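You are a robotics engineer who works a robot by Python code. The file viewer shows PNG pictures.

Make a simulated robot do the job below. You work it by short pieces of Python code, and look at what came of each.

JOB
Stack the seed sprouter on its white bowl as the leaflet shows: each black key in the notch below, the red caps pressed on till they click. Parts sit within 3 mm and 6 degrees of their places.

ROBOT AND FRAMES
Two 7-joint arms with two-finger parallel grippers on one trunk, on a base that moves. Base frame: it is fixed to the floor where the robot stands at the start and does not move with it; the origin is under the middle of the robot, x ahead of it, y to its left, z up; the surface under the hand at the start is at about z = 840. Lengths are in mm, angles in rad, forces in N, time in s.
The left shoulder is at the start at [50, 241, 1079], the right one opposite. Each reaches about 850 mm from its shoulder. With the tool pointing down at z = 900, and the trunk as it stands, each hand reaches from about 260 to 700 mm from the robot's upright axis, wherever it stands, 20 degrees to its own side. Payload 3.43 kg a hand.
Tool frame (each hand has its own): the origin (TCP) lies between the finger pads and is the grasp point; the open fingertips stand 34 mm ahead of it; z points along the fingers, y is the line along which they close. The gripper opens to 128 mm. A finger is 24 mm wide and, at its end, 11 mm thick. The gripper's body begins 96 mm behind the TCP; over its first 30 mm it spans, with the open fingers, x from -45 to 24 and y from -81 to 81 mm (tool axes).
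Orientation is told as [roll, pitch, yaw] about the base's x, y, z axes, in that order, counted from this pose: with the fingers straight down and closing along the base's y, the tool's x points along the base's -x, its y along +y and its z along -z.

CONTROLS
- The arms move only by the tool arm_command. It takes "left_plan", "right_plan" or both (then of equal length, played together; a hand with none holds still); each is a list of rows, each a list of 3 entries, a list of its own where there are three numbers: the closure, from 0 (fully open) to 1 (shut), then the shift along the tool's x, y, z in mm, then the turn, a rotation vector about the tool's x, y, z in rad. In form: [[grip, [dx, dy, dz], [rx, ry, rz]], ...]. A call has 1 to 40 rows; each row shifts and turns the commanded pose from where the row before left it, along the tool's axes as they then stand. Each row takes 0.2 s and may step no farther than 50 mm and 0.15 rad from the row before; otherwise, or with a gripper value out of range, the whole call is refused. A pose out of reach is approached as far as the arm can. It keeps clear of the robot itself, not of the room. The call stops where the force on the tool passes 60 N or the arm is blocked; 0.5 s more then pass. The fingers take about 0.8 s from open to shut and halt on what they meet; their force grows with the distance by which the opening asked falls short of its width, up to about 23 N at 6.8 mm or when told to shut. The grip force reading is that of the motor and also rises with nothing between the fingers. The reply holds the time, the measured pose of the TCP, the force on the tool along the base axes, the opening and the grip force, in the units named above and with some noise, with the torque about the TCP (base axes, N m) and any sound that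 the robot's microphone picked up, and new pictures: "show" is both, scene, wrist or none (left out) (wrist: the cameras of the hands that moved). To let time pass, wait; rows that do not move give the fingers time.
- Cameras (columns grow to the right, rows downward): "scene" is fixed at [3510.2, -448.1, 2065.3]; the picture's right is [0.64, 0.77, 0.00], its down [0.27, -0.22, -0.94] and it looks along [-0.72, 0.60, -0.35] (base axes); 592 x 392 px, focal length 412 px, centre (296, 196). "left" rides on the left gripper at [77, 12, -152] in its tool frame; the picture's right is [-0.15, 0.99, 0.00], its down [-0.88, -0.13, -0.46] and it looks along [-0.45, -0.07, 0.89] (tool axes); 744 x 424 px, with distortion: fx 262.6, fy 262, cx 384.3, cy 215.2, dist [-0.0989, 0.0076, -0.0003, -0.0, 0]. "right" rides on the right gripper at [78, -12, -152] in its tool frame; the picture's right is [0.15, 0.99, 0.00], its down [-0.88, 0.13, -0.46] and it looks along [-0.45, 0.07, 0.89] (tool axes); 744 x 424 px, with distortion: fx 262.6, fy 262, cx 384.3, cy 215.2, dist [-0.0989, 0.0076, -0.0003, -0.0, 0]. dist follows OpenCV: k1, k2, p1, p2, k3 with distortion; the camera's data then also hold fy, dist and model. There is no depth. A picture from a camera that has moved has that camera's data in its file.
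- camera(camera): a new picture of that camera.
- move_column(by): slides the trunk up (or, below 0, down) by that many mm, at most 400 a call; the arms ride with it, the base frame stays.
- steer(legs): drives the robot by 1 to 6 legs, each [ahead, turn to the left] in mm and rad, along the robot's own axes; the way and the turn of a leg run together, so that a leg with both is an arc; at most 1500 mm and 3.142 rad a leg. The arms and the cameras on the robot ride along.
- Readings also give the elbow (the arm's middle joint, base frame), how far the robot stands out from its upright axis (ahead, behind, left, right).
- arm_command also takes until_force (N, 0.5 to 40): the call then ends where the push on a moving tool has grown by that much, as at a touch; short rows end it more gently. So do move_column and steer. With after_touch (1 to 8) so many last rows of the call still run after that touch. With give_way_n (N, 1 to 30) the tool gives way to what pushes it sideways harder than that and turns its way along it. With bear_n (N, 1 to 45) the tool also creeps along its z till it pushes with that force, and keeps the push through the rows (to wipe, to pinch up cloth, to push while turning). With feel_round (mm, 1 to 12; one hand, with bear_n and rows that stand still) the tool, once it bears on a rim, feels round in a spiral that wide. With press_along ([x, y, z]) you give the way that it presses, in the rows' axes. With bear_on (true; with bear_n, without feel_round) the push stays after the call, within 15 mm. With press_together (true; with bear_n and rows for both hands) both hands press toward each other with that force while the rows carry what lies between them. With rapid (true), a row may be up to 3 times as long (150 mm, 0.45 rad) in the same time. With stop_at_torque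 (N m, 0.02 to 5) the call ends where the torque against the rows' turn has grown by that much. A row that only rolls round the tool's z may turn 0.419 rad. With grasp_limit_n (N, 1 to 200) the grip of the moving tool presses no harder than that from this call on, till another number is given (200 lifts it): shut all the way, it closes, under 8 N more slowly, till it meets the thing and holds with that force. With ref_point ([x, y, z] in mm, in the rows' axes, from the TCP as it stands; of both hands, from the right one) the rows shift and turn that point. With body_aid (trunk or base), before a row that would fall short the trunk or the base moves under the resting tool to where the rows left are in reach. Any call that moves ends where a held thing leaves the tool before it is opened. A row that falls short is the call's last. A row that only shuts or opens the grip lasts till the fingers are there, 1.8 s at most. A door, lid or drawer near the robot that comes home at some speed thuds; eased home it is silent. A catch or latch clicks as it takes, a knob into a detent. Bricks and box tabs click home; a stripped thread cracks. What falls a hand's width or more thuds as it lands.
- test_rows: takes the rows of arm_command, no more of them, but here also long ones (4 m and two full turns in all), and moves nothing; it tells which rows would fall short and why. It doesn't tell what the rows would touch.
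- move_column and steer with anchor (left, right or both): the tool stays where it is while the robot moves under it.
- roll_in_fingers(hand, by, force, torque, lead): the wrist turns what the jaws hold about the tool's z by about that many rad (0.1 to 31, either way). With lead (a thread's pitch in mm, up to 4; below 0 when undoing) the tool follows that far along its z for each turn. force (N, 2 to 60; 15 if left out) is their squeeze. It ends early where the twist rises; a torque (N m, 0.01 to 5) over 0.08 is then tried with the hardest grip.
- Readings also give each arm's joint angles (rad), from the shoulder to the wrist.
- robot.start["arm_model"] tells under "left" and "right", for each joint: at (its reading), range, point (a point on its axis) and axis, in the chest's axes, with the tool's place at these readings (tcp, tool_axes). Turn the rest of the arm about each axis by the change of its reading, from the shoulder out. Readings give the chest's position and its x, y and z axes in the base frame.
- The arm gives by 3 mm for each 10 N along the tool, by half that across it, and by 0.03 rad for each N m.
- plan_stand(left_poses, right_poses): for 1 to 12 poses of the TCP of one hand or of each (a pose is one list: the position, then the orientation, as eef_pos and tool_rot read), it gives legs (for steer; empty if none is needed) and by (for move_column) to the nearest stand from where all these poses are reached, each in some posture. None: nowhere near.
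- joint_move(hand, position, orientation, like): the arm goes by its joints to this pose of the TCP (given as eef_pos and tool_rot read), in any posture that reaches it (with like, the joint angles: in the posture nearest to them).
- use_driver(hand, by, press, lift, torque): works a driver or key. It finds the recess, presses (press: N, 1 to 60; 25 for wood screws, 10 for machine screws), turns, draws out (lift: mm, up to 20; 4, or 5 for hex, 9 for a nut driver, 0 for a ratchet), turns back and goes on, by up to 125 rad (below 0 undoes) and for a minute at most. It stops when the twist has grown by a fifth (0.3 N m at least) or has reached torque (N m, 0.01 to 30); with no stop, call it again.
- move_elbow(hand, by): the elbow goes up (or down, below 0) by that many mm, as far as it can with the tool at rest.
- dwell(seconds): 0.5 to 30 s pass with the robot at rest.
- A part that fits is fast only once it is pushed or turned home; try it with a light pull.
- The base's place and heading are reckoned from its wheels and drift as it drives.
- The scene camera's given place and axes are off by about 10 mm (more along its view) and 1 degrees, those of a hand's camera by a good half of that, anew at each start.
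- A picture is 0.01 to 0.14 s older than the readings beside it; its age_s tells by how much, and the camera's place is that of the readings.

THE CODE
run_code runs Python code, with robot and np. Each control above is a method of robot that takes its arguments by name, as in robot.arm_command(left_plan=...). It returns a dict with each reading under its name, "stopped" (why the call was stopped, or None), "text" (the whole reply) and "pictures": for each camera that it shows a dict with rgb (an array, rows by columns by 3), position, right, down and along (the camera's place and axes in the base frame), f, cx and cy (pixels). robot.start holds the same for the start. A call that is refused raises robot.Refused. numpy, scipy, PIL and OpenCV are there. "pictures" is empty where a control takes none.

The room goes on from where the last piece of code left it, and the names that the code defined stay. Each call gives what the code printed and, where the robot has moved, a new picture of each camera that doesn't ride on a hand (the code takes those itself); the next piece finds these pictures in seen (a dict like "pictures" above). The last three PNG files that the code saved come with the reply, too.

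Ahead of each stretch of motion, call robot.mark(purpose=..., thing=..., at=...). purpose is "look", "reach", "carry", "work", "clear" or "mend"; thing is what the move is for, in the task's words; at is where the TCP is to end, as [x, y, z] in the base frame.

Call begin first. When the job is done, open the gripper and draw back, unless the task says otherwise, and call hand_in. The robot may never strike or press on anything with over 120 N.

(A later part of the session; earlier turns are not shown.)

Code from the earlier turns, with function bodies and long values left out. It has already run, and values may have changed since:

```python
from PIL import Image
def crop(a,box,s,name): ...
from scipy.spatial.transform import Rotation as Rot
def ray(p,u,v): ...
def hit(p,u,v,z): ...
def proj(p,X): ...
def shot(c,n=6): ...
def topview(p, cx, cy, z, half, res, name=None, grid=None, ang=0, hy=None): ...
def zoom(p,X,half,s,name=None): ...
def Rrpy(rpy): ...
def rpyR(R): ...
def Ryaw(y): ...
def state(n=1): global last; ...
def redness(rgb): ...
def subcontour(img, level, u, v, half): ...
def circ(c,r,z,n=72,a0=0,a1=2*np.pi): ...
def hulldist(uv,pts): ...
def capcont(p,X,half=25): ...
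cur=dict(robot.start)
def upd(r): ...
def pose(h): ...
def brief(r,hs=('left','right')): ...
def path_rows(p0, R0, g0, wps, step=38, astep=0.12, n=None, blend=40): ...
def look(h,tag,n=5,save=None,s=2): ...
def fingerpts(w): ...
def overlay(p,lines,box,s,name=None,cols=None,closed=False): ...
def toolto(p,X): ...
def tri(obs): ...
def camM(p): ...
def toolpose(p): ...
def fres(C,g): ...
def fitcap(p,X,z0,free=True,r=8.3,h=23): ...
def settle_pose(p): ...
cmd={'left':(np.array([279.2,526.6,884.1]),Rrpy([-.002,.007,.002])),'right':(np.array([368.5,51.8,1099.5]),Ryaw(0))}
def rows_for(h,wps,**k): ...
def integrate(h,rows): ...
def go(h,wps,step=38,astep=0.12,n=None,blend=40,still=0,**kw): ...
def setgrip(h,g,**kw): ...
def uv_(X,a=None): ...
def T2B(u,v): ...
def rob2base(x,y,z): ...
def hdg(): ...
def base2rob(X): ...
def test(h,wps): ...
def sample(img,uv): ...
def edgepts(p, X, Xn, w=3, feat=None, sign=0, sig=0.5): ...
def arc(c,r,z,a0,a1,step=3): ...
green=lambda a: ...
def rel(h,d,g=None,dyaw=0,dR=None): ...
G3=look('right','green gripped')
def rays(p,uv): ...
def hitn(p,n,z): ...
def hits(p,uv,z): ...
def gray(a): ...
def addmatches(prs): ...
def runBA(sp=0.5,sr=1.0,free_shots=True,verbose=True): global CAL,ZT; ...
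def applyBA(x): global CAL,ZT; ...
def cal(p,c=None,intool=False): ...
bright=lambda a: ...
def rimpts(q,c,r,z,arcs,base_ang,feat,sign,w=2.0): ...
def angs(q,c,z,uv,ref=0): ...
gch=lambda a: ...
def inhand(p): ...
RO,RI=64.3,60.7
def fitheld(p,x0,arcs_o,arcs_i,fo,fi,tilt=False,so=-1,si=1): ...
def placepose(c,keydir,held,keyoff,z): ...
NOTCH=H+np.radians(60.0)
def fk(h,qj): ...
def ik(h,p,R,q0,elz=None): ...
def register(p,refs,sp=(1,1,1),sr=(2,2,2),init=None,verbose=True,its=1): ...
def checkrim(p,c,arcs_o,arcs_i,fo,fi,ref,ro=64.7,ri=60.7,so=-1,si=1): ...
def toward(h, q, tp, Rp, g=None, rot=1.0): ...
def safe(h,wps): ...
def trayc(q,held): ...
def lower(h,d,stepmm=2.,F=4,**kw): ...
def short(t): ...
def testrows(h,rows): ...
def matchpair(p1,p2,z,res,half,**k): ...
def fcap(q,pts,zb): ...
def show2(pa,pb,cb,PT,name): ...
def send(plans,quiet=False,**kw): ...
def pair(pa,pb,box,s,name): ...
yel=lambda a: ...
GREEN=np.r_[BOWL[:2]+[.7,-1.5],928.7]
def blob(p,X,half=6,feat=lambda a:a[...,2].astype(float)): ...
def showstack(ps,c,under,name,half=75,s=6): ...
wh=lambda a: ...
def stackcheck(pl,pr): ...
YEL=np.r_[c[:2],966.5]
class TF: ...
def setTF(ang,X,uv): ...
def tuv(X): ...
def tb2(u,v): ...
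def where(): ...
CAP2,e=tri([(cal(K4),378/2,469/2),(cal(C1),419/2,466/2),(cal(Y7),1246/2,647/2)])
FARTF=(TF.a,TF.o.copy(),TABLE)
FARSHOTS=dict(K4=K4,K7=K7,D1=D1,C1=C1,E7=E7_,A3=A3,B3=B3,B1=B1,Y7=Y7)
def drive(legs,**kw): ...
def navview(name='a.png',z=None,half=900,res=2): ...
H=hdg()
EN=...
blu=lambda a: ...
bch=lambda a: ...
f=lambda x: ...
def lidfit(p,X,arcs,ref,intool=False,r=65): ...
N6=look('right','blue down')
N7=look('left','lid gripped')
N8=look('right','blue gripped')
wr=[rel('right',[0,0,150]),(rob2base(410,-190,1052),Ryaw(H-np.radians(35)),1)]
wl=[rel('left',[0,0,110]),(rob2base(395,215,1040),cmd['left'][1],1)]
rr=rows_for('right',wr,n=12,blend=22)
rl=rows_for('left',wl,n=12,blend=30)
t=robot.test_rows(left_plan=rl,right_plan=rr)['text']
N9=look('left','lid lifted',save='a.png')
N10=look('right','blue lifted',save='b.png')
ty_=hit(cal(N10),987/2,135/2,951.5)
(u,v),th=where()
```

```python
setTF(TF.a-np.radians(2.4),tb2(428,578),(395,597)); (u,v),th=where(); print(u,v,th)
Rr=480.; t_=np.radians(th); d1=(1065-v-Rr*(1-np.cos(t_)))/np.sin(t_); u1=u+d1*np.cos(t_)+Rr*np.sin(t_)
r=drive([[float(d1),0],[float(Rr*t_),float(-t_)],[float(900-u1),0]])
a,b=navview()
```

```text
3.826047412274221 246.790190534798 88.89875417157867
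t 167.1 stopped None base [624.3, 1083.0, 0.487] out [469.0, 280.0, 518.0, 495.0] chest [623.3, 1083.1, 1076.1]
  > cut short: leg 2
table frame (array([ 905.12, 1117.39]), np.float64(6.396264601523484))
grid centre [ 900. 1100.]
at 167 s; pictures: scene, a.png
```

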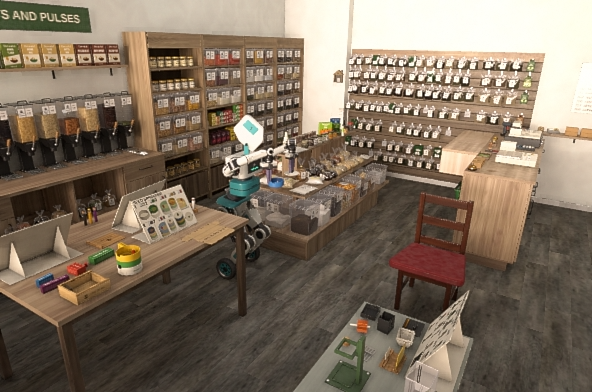

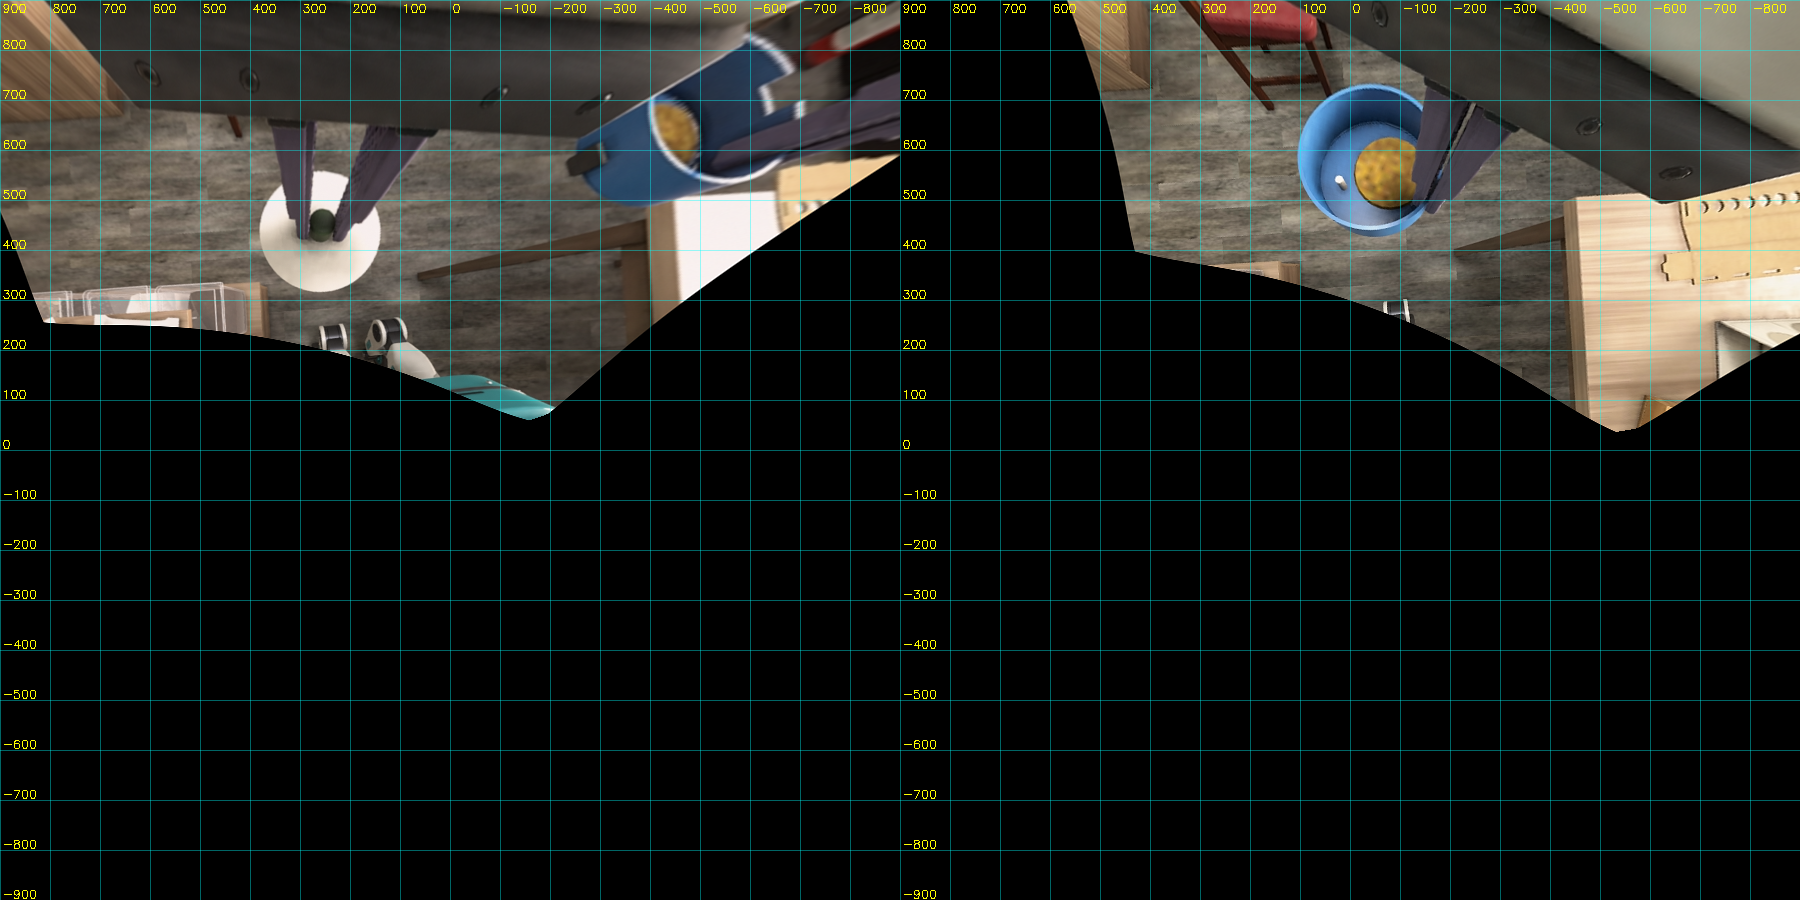

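```python
setTF(TF.a+np.radians(3.7),tb2(1408,648),(1361,597)); (u,v),th=where(); print(u,v,th)
Rr=480.; t_=np.radians(th); d1=(1775-u-Rr*(1+np.sin(t_)))/np.cos(t_); v1=v+d1*np.sin(t_)-Rr*np.cos(t_); print(d1,v1)
r=drive([[float(d1),0],[float(Rr*(t_+np.pi/2)),float(-t_-np.pi/2)],[float(v1-130),0]])
a,b=navview()
for p in(b,): print('blue',fitheld(p,[-1.8,61.8,-9.4],[(20,150)],[(60,240)],blu,bch)[:2])
```

```text
889.4602165563323 1097.8600322132284 2.6962646015234952
383.384374005264 636.4263292006817
t 176.3 stopped None base [1861.2, 604.5, -1.065] out [470.0, 280.0, 518.0, 495.0] chest [1860.2, 606.0, 1074.8]
  > cut short: leg 2
table frame (array([1808.52,  142.41]), np.float64(-86.03983787821589))
grid centre [1800.  100.]
blue (array([-1.75, 61.84, -9.46]), np.float64(0.07081640177707393))
at 176 s; pictures: scene, a.png
```

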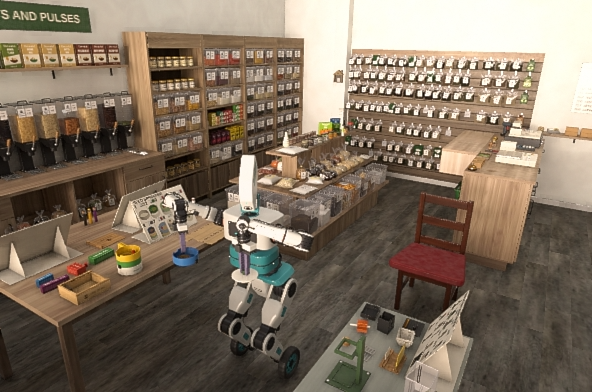

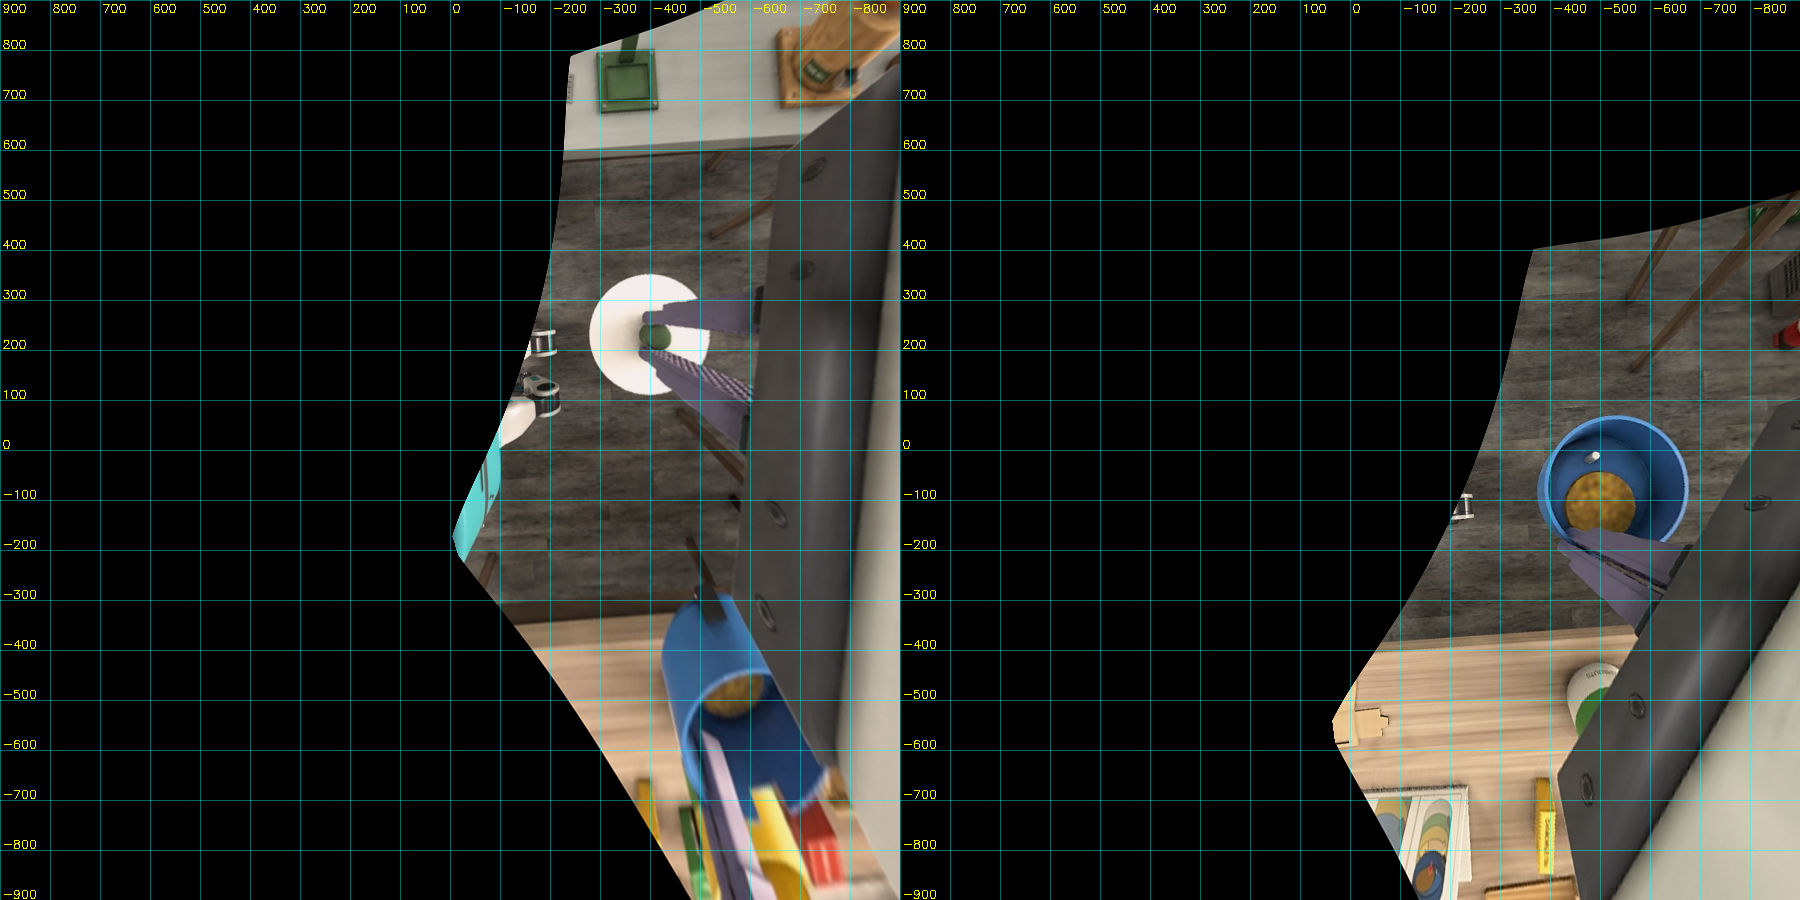

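```python
setTF(TF.a+np.radians(3.1),tb2(1310,-397),(1247,-356)); (u,v),th=where(); th%=360; print(u,v,th)
def plan2(u,v,th,uf,vf,hf):
    t0,t1=np.radians(th),np.radians(hf)
    A=np.array([[np.cos(t0),np.sin(t0)-np.sin(t1)],[np.sin(t0),np.cos(t1)-np.cos(t0)]]); d,R_=np.linalg.solve(A,[uf-u,vf-v])
    return [[float(d),0],[float(R_*(t0-t1)),float(t1-t0)]]
legs=plan2(u,v,th,1585,-260,205); print(legs)
r=drive(legs)
P1=look('left','far again',save='a.png');P2=look('right','far again',save='b.png')
```

```text
1773.9605012049906 155.6655295745527 270.86016212178413
[[111.4278931163833, 0], [379.5950854976429, -1.1494766749223877]]
t 180.6 stopped None base [1891.8, 158.7, -2.165] out [470.0, 280.0, 518.0, 495.0] chest [1892.5, 158.5, 1075.2]
  > cut short: leg 2
table frame (array([1591.54, -254.24]), np.float64(-152.28612047460146))
at 181 s; pictures: scene, a.png, b.png
```

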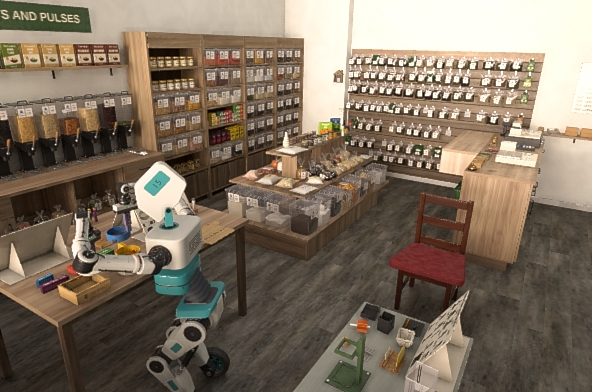

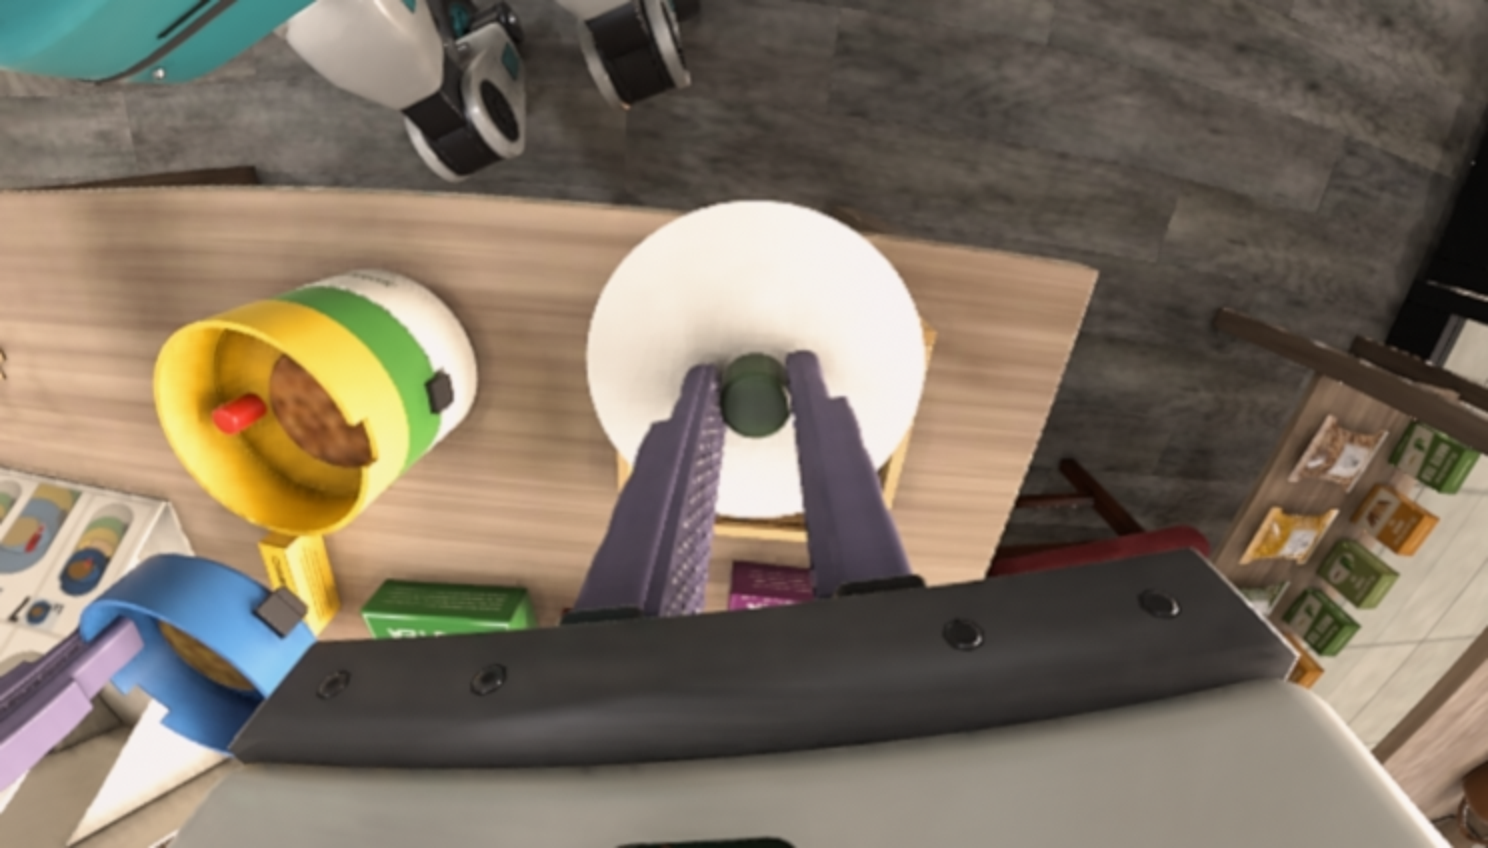

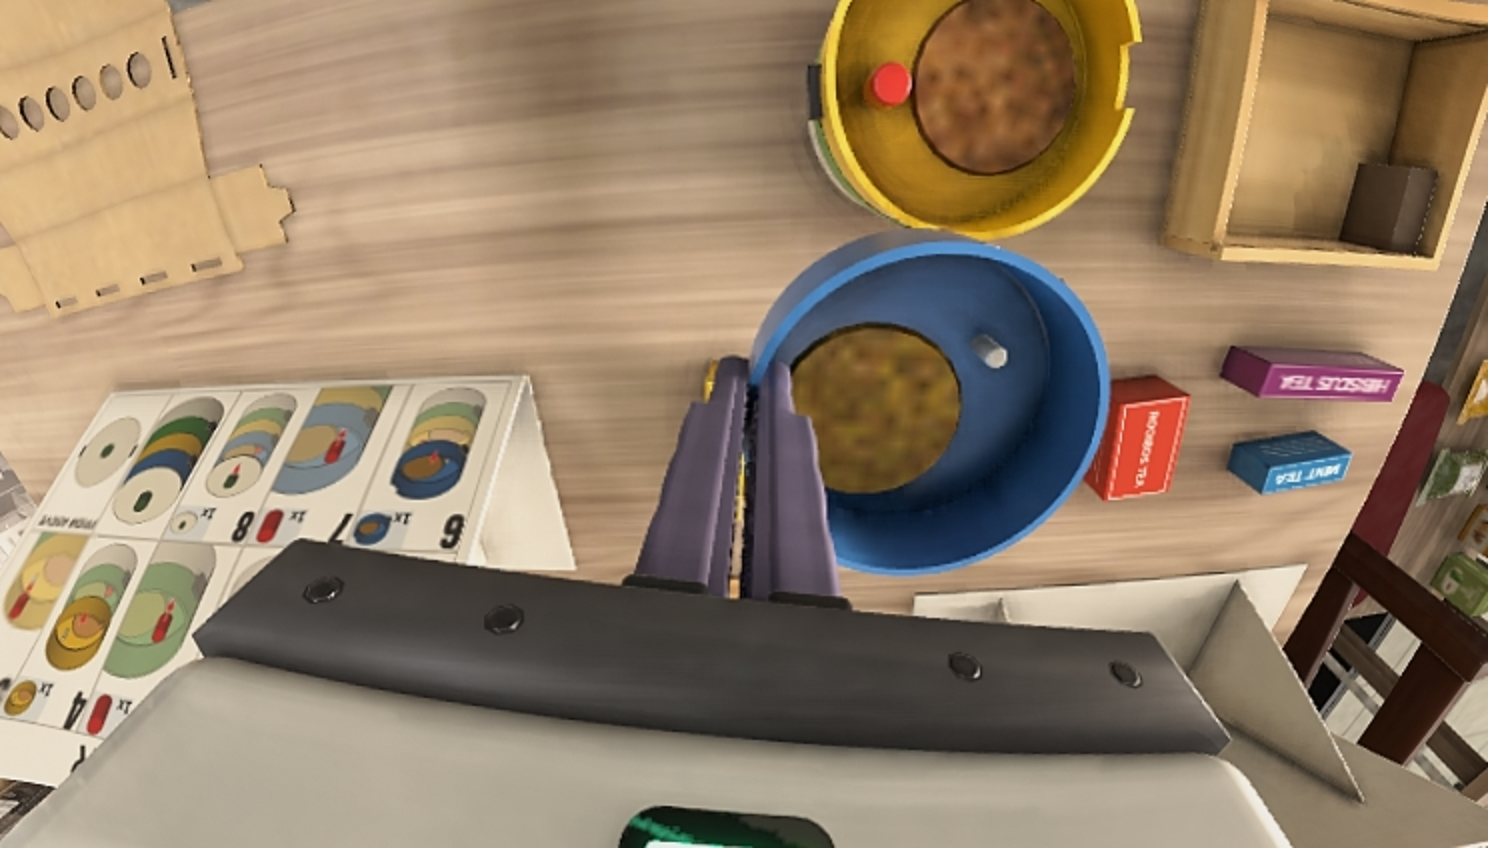

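```python
H=hdg(); Hd=np.degrees(H)
q2=cal(P2); q1=cal(P1)
E1=hit(q1,50,188/2,ZT);E2=hit(q1,540,268/2,ZT); EN=np.array([-(E2-E1)[1],(E2-E1)[0]]); EN/=np.linalg.norm(EN)
if EN@[np.cos(H),np.sin(H)]<0: EN=-EN
print('edge normal',np.degrees(np.arctan2(EN[1],EN[0])-H),(E1[:2]-cur['chest position'][:2])@EN)
Y_=hit(q2,490,35,966.5); dth=np.arctan2(EN[1],EN[0])-np.arctan2(FARTF[2][1][1],FARTF[2][1][0]); Nd2=np.degrees(NOTCH+dth)
for it in range(4): d,e=checkrim(P2,Y_,[(-100,-20),(15,35)],[(-200,-20)],yel,gch,Nd2,RO,RI); Y_[:2]+=d
print('yellow',base2rob(Y_),e,np.degrees(dth))
Rz=Rot.from_euler('z',dth).as_matrix(); YELold=YEL.copy()
def TT(X): return Rz@(np.array(X,float)-YELold)*[1,1,0]+np.r_[Y_[:2],X[2]]
def moved(p):
    q=dict(p); q['position']=TT(p['position'])
    for k in('right','down','along'): q[k]=Rz@p[k]
    q['fix']=np.r_[Rz@p['fix'][:3],Rz@p['fix'][3:]]; return q
OLD={k:moved(v) for k,v in FARSHOTS.items()}
TABLE=(E1[:2],EN)
register(P2,[OLD[k] for k in('K4','K7','D1','C1','B3','B1')],sp=(3,3,1.5),sr=(2.5,2.5,8))
register(P1,[OLD[k] for k in('K4','K7','D1','C1','E7','A3')]+[P2],sp=(3,3,1.5),sr=(2.5,2.5,8))
YEL2=TT(YELold); GREEN2=TT(GREEN); CAP2n=TT(CAP2); NOTCH2=NOTCH+dth
print('yellow by R',checkrim(P2,YEL2,[(-100,-20),(15,35)],[(-200,-20)],yel,gch,Nd2,RO,RI),'by L',checkrim(P1,YEL2,[(120,290)],[(30,90)],yel,gch,Nd2,RO,RI))
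print('cap2',base2rob(CAP2n),'notch',np.degrees(NOTCH2-H))
a=overlay(cal(P2),[circ(YEL2,RO,YEL2[2]),circ(YEL2,RI,YEL2[2])],(400,0,580,130),5,closed=True,cols=[(0,0,255)]*2)
b=overlay(cal(P1),[circ(YEL2,RO,YEL2[2]),circ(GREEN2,RO,GREEN2[2]),circ(GREEN2,RO,891.4),circ(GREEN2,RO,ZT)],(70,135,250,265),5,closed=True,cols=[(0,0,255)]*4)
Image.fromarray(np.hstack([a,b])).save('a.png'); crop(P2['rgb'],(545,10,585,70),15,'b.png')
```

```text
edge normal -24.67284851674895 228.01818227419636
yellow [353.13 -53.63 966.5 ] 0.3944454731859257 4.361509591204528
r far again fix [-0.48  0.74 -0.42  2.03  1.15 -7.56] +- [0.21 0.18 0.16 0.57 0.97 0.32] med 0.23 [(841, 27), (841, 107), (841, 37), (841, 14), (841, 12), (841, 71)]
l far again fix [-1.18 -1.25 -0.91  1.88  0.12 -5.71] +- [0.13 0.2  0.08 0.27 0.2  0.17] med 0.136 [(841, 32), (0, 24), (841, 54), (0, 7), (841, 4), (841, 31), (0, 67), (841, 49), (0, 51), (841, 34), (841, 65)]
yellow by R (array([-0.74,  0.1 ]), np.float64(0.4056761844037834)) by L (array([-1.24,  0.94]), np.float64(0.3882701300396173))
cap2 [618.91 -52.11 863.21] notch 67.20196370897824
at 181 s; pictures: a.png, b.png
```

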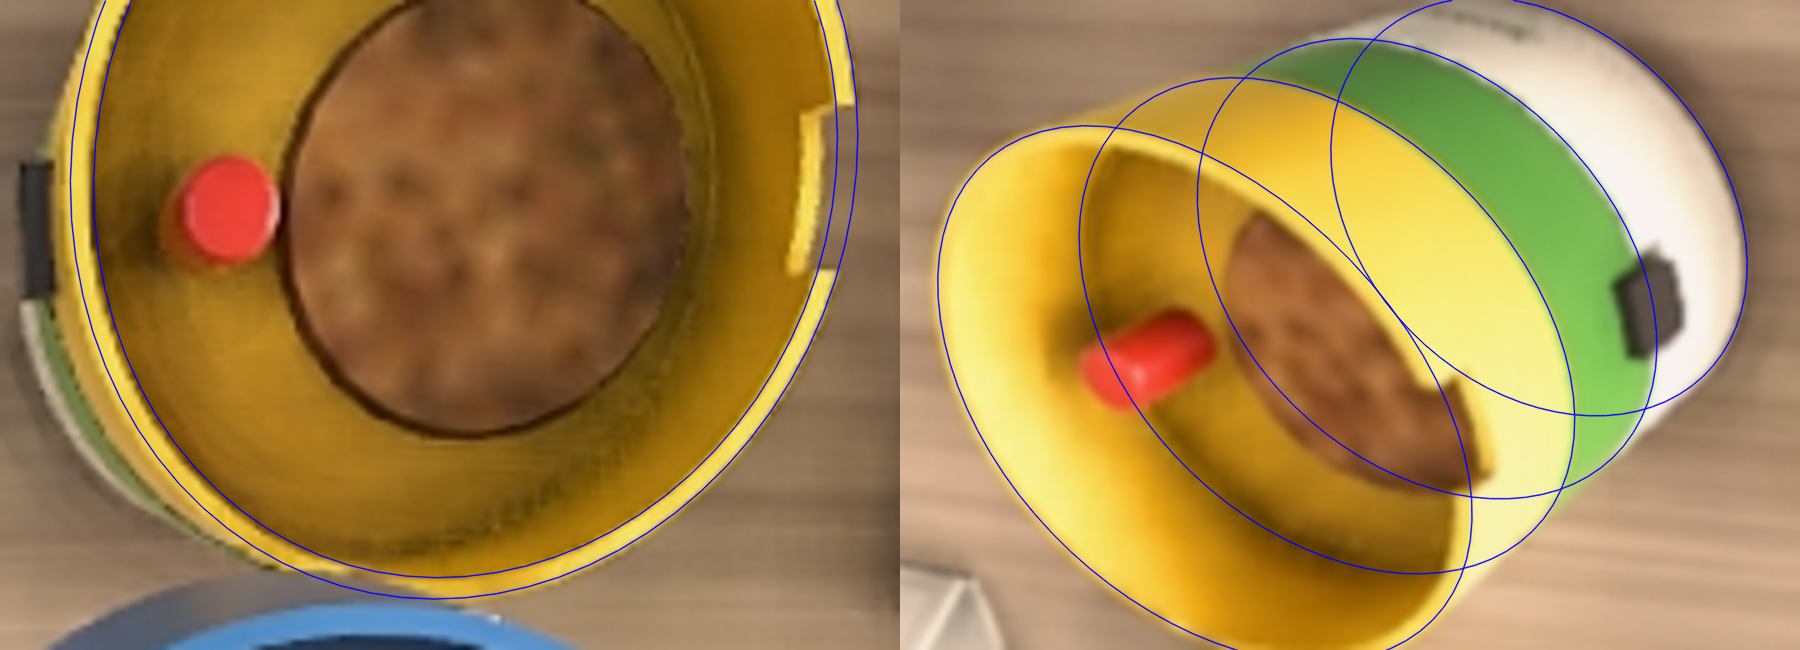

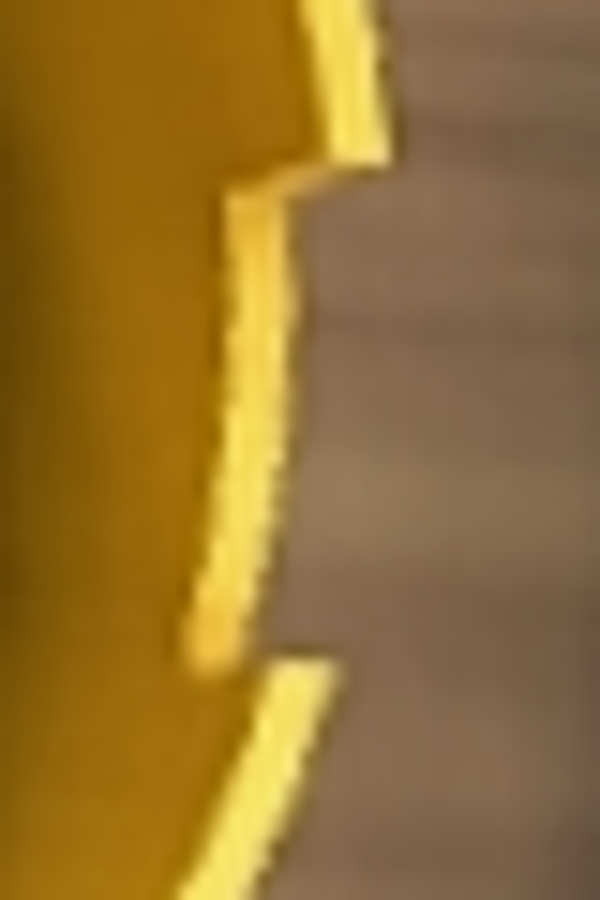

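```python
YEL2[:2]+=[-.9,.4]
na=angs(cal(P2),YEL2,YEL2[2],np.array([(360,166),(305,658)])/15+[545,10],np.degrees(NOTCH2)); print('notch',na)
HB,e,q=fitheld(P2,[-1.8,61.8,-9.4],[(20,150)],[(60,240)],blu,bch); print(HB,e)
for p in(N8,N10,P2):
    uv=blob(inhand(p),hit(q,996/2,357/2,HB[2]-20.1),half=7,feat=lambda a:a[...,0].astype(float)); print(uv,angs(q,HB,HB[2]-20.1,[uv]))
KBh=np.radians(angs(q,HB,HB[2]-20.1,[blob(inhand(N8),hit(q,996/2,357/2,HB[2]-20.1),half=7,feat=lambda a:a[...,0].astype(float))])[0][0])
NB=NOTCH2+np.radians(na[0].mean())
tp,Rp=placepose(YEL2,NB,HB,KBh,YEL2[2]+44-HB[2]+10); print(base2rob(tp),np.degrees(rpyR(Rp)[2]-H))
wB=toward('right',cal(P2),tp,Rp,rot=.6)
PB=np.r_[YEL2[:2],YEL2[2]+37.5]+[36.4*np.cos(NB),36.4*np.sin(NB),-20.1]
for yw in(-115,-100,-90):
  for yp in(-112.8,67.2):
    Rc=Ryaw(H+np.radians(yw)); Rq=Ryaw(H+np.radians(yp))
    print(yw,yp,short(test('right',[wB,(wB[0]-[0,0,17],wB[1],1),(wB[0]+[0,0,45],wB[1],.8),(np.r_[CAP2n[:2],1000],Rc,.8),(np.r_[CAP2n[:2],885],Rc,.8),(np.r_[CAP2n[:2],1000],Rc,1),(PB+[0,0,85],Rq,1),(PB+[0,0,20],Rq,1)])))
print(short(test('left',[(np.r_[YEL2[:2],1075],cmd['left'][1],1),(np.r_[YEL2[:2],1040],cmd['left'][1],1)])))
```

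```text
notch (array([ 11.39, -11.27]), array([63.23, 62.99]))
[-1.77 61.88 -9.57] 0.07543031556026256
[498.02 179.44] (array([134.85]), array([35.12]))
[496.9  179.13] (array([136.05]), array([34.54]))
[498.55 179.12] (array([134.83]), array([35.55]))
[ 296.77  -79.83 1030.07] 292.4096468741539
-115 -112.8 right hand would fall short: row 4, 5, 6 (row 4: the arm is stretched; short by 13.0 mm and 0.035 rad; another posture of the arm reaches the last pos
-115 67.2 right hand would fall short: row 4, 5, 6 (row 4: the arm is stretched; short by 13.0 mm and 0.035 rad; another posture of the arm reaches the last pos
-100 -112.8 right hand would fall short: row 4, 5, 6 (row 4: the arm is stretched; short by 13.0 mm and 0.017 rad; another posture of the arm reaches the last pos
-100 67.2 right hand would fall short: row 4, 5, 6 (row 4: the arm is stretched; short by 13.0 mm and 0.017 rad; another posture of the arm reaches the last pos
-90 -112.8 right hand would fall short: row 4, 5, 6 (row 4: the arm is stretched; short by 13.0 mm and 0.017 rad; another posture of the arm reaches the last pos
-90 67.2 right hand would fall short: row 4, 5, 6 (row 4: the arm is stretched; short by 13.0 mm and 0.017 rad; another posture of the arm reaches the last pos
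every row is in reach
at 181 s; pictures: scene
```

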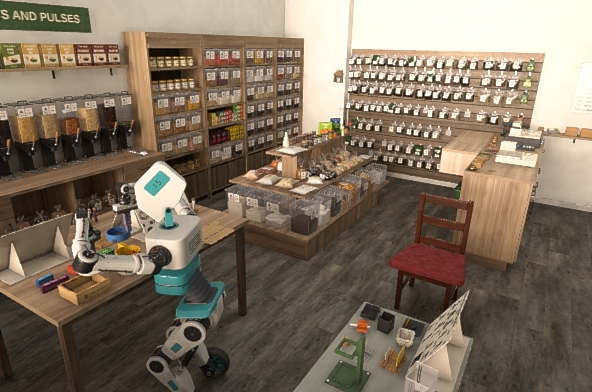

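```python
Rc=Ryaw(H+np.radians(-110)); Rq=Ryaw(H+np.radians(-112.8))
for zz in(950,930,885):
    print(zz,short(test('right',[wB,(wB[0]+[0,0,30],wB[1],.8),(rob2base(520,-60,1020),Rc,.8),(np.r_[CAP2n[:2],zz],Rc,.8),(np.r_[CAP2n[:2],885],Rc,.8)])))
wps=[(wB[0]+[0,0,18],wB[1],1),wB]; safe('right',wps)
robot.mark(purpose='carry',thing='blue tray',at=(wB[0]-[0,0,17]).tolist())
r=go('right',wps,step=22,astep=.09,blend=15)
Q1=look('right','blue over',save='b.png');Q2=look('left','blue over')
FX=[-.8,0,-.5,2,.5,-6.5]
register(Q2,[P1],init=P1['fix']); register(Q1,[P2,P1,OLD['K7'],OLD['D1'],OLD['Y7']],init=FX,sp=(1.5,1.5,1.5))
q=cal(Q1); c=trayc(q,HB); print('centre - yellow',c-YEL2,(rpyR(q['R'])-rpyR(Rp))*1000)
print('blue rim by L',checkrim(Q2,c,[(120,270)],[],blu,bch,Nd2,RO,RI),'blue foot by L',checkrim(Q2,c-[0,0,37.3],[(25,100),(-70,-25)],[],blu,bch,Nd2,RO,RI))
showstack([Q1,Q2],c,YEL2,'a.png',half=96,s=6)
```

```text
950 every row is in reach
930 every row is in reach
885 every row is in reach
t 183.2 stopped None base [1891.7, 158.5, -2.165] out [443.0, 280.0, 518.0, 436.0] chest [1892.5, 158.3, 1075.1]
right eef_pos=[1657.9, -44.5, 1031.2] tool_rot=[0.001, 0.002, 2.943] wrist_force=[1.2, 0.5, -0.5] wrist_torque=[0.06, 0.0, 0.02] width=2.6 grip_force=23.4 elbow=[1434.8, 156.9, 1262.8] joint angles=[2.302, 0.522, -1.648, 2.046, -0.874, 1.546, -0.476]
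  > right joints allow a turn about the tool's z of: [4.014, -2.793]
l blue over fix [-1.56 -1.28 -0.76  1.92 -0.08 -5.71] +- [0.08 0.09 0.08 0.15 0.14 0.1 ] med 0.064 [(0, 92), (841, 158)]
r blue over fix [-0.96  0.43 -1.13  1.15  1.52 -6.26] +- [0.21 0.2  0.19 0.55 0.96 0.34] med 0.256 [(841, 59), (841, 56), (841, 43), (841, 9), (841, 39)]
centre - yellow [-0.45 -1.91 54.24] [ 0.51 -0.32 -0.41]
blue rim by L (array([-0.63, -0.14]), np.float64(0.609332593229241)) blue foot by L (array([ 0.23, -0.79]), np.float64(0.32310381266387717))
at 183 s; pictures: scene, b.png, a.png
```

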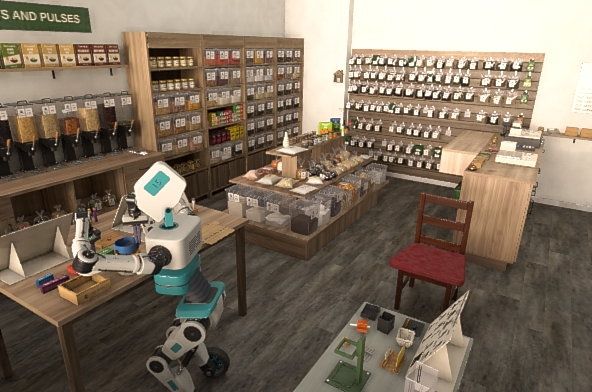

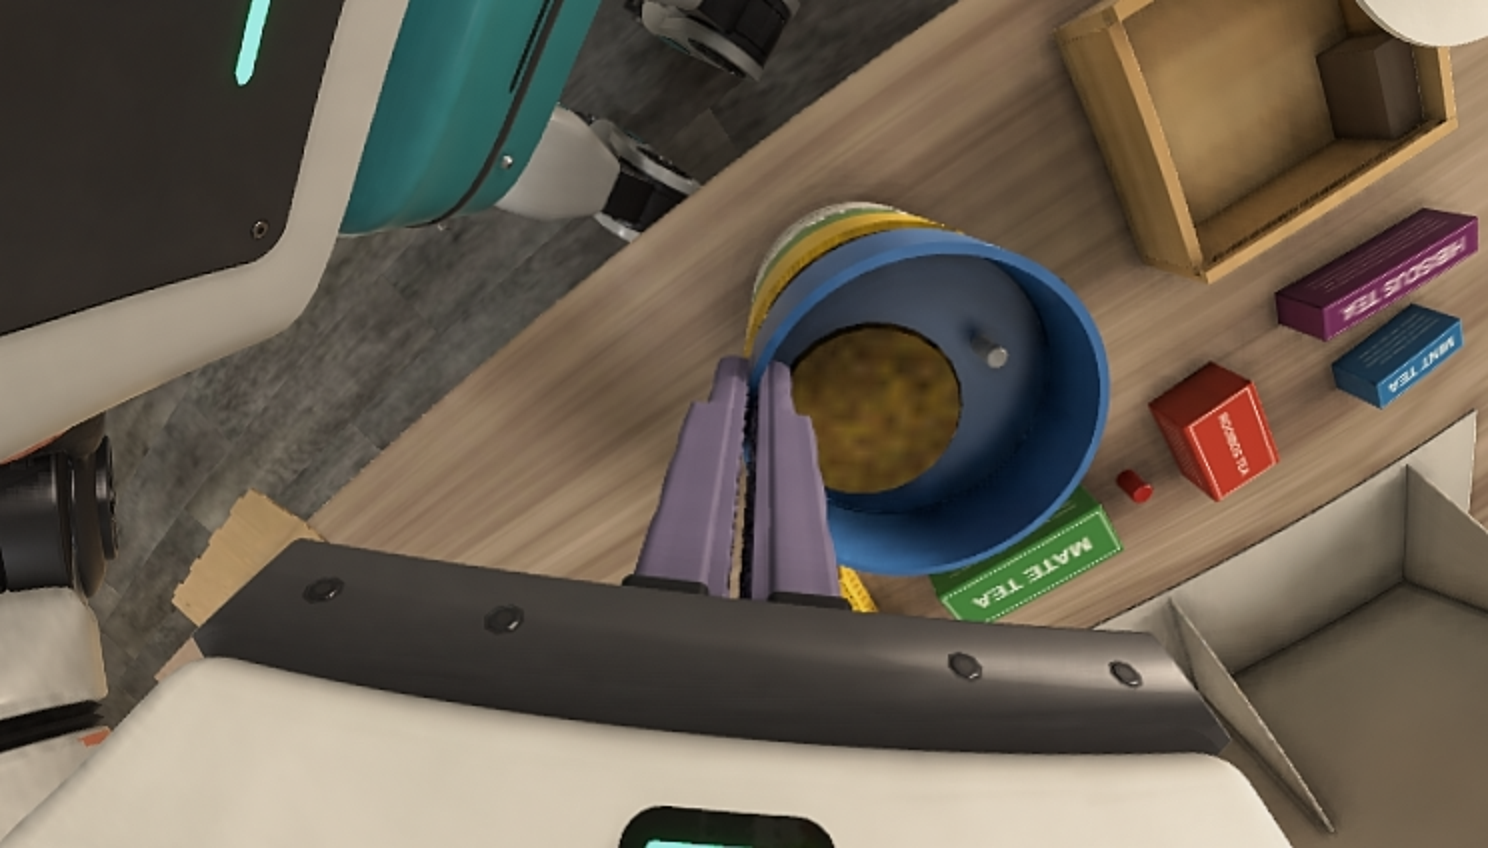

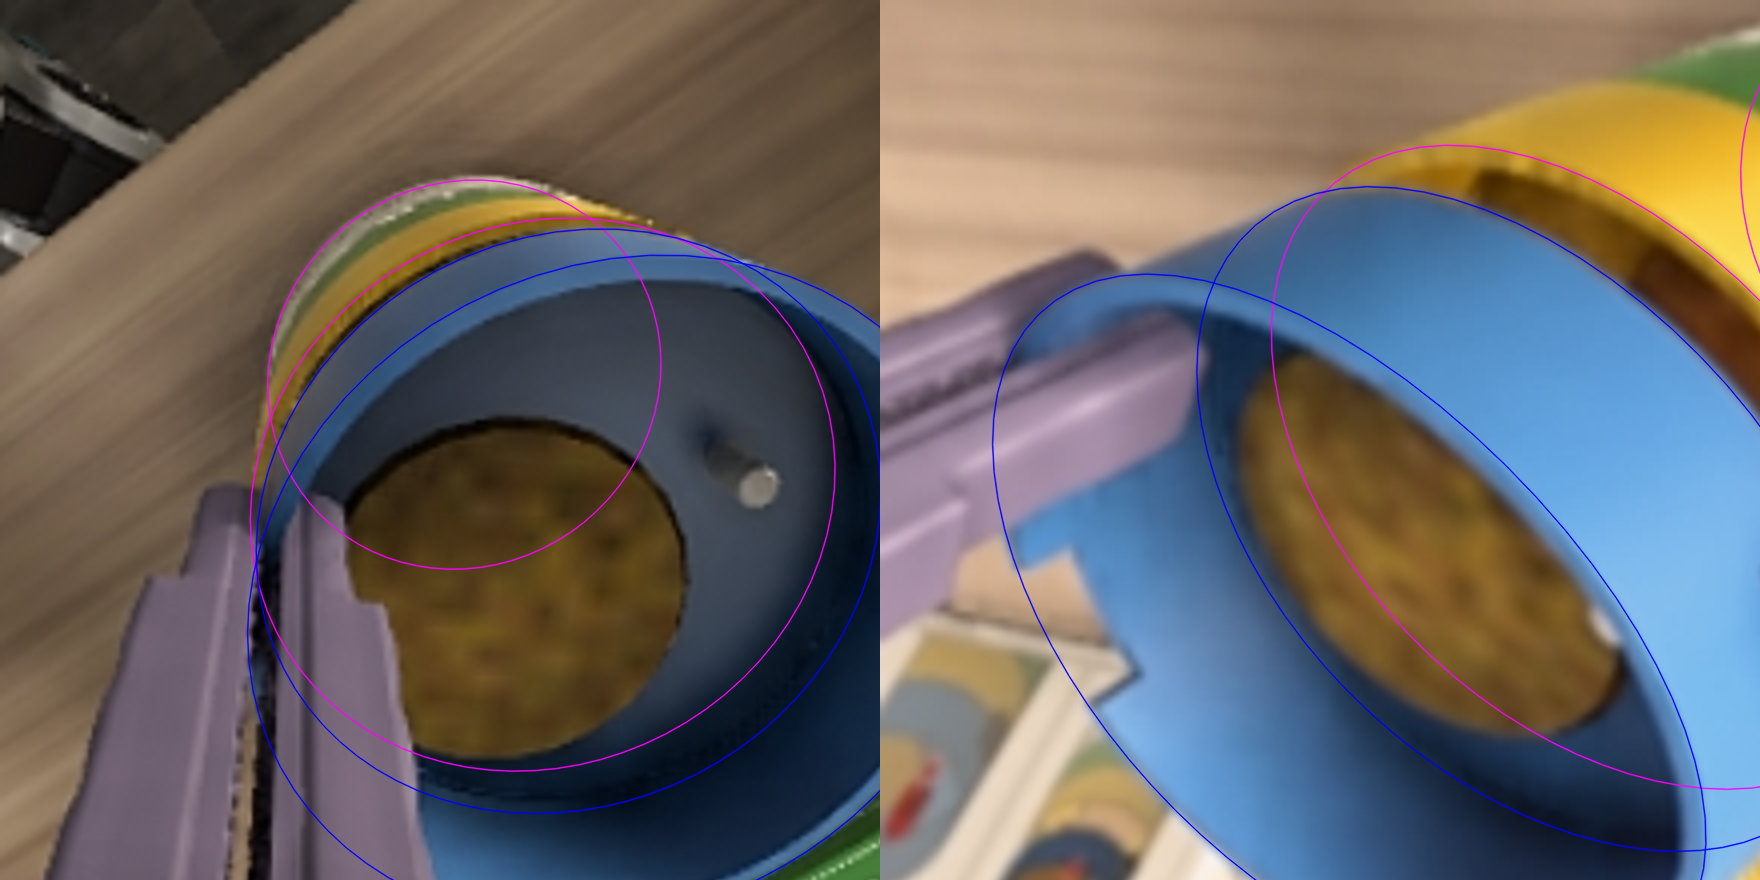

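```python
def dirto(p,c): d=cal(p)['position']-c; return np.degrees(np.arctan2(d[1],d[0]))
def rings(p,c0,span=45,names=('bowl','green','yellow')):
    a=dirto(p,c0); o={}
    for n,z,f,sg in(('bowl',ZT,wh,-1),('green',891.4,green,-1),('yellow',928.9,lambda a:a[...,0]-a[...,1],-1),('blue',966.5,blu,-1)):
        if n in names: o[n]=checkrim(p,np.r_[c0[:2],z],[(-span,span)],[],f,None,a,RO,RI,so=sg)
    return {k:(np.round(v[0],2).tolist(),round(float(v[1]),2)) for k,v in o.items()}
print('R',rings(Q1,YEL2,42)); print('L',rings(Q2,YEL2,55)); print('L before',rings(P1,YEL2,55))
print('yellow rim R',checkrim(Q1,YEL2,[],[(-35,35)],None,lambda a:a[...,0],dirto(Q1,YEL2),RO,RI))
x,e=fitcap(Q1,CAP2n-[0,0,10],ZT); print('cap2',x,e,CAP2n)
crop(Q2['rgb'],(30,130,250,310),6,'a.png')
```

```text
R {'bowl': ([1.03, -0.7], 0.25), 'green': ([0.64, -0.31], 0.54), 'yellow': ([0.83, -0.24], 0.14)}
L {'bowl': ([-0.14, -0.51], 0.17), 'green': ([-0.49, -0.38], 0.19), 'yellow': ([0.83, -0.63], 0.13)}
L before {'bowl': ([-0.07, -0.72], 0.17), 'green': ([-0.38, -0.49], 0.21), 'yellow': ([1.0, -0.88], 0.08)}
yellow rim R (array([ 0.99, -0.02]), np.float64(0.2529146588733424))
cap2 [1501.98 -326.9     7.86   23.41] 0.22064606865867997 [1501.8  -324.33  863.21]
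at 183 s; pictures: a.png
```

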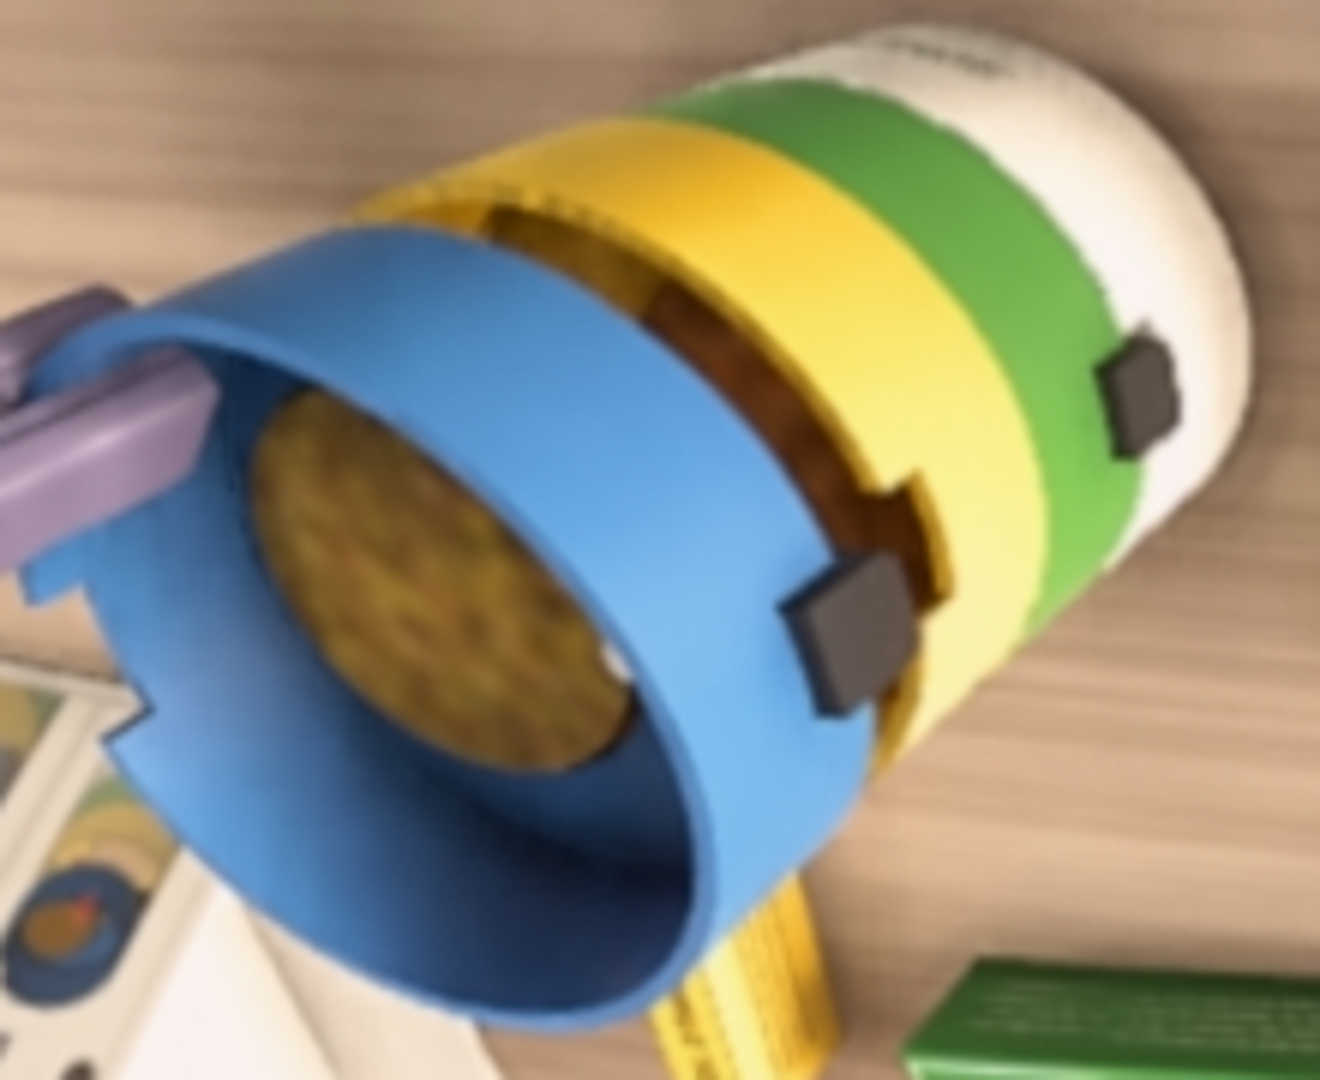

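```python
YEL2[:2]+=[.7,-.4]
r=go('right',[rel('right',[1.0,1.4,-7.5])],n=3)
Q3=look('right','blue low');Q4=look('left','blue low')
register(Q4,[P1],init=P1['fix']); register(Q3,[Q1],init=Q1['fix'],sp=(1.5,1.5,1.5))
q=cal(Q3); c=trayc(q,HB); print('centre - yellow',c-YEL2,(rpyR(q['R'])-rpyR(Rp))*1000)
print('R',rings(Q3,YEL2,42)); print('L',rings(Q4,YEL2,55))
print('blue rim by L',checkrim(Q4,c,[(120,270)],[],blu,bch,Nd2,RO,RI),'blue foot by L',checkrim(Q4,c-[0,0,37.3],[(25,100),(-70,-25)],[],blu,bch,Nd2,RO,RI))
```

```text
t 184.1 stopped None base [1891.7, 158.5, -2.165] out [443.0, 280.0, 518.0, 437.0] chest [1891.5, 157.9, 1076.0]
right eef_pos=[1661.2, -41.5, 1024.0] tool_rot=[0.001, 0.002, 2.943] wrist_force=[1.0, -0.3, -1.1] wrist_torque=[0.04, -0.01, 0.01] width=2.6 grip_force=22.9 elbow=[1433.1, 155.9, 1260.9] joint angles=[2.304, 0.524, -1.667, 2.072, -0.883, 1.518, -0.471]
  > right joints allow a turn about the tool's z of: [4.014, -2.793]
l blue low fix [-1.59 -1.11 -0.8   1.7  -0.04 -5.72] +- [0.08 0.09 0.07 0.16 0.14 0.1 ] med 0.07 [(0, 92), (841, 158)]
r blue low fix [-1.25  0.57 -0.44  0.4   3.91 -7.34] +- [0.09 0.12 0.1  0.13 0.31 0.17] med 0.148 [(0, 38), (841, 158)]
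centre - yellow [-0.36  0.78 46.84] [ 1.25  0.38 -0.01]
R {'bowl': ([0.32, -0.1], 0.21), 'green': ([-0.44, 0.34], 0.36), 'yellow': ([0.02, 0.44], 0.13)}
L {'bowl': ([-0.87, -0.12], 0.18), 'green': ([-1.11, -0.02], 0.15), 'yellow': ([0.18, -0.3], 0.12)}
blue rim by L (array([-0.21, -0.9 ]), np.float64(0.43853951191817897)) blue foot by L (array([ 0.75, -1.09]), np.float64(0.2944789020137312))
at 184 s; pictures: scene
```

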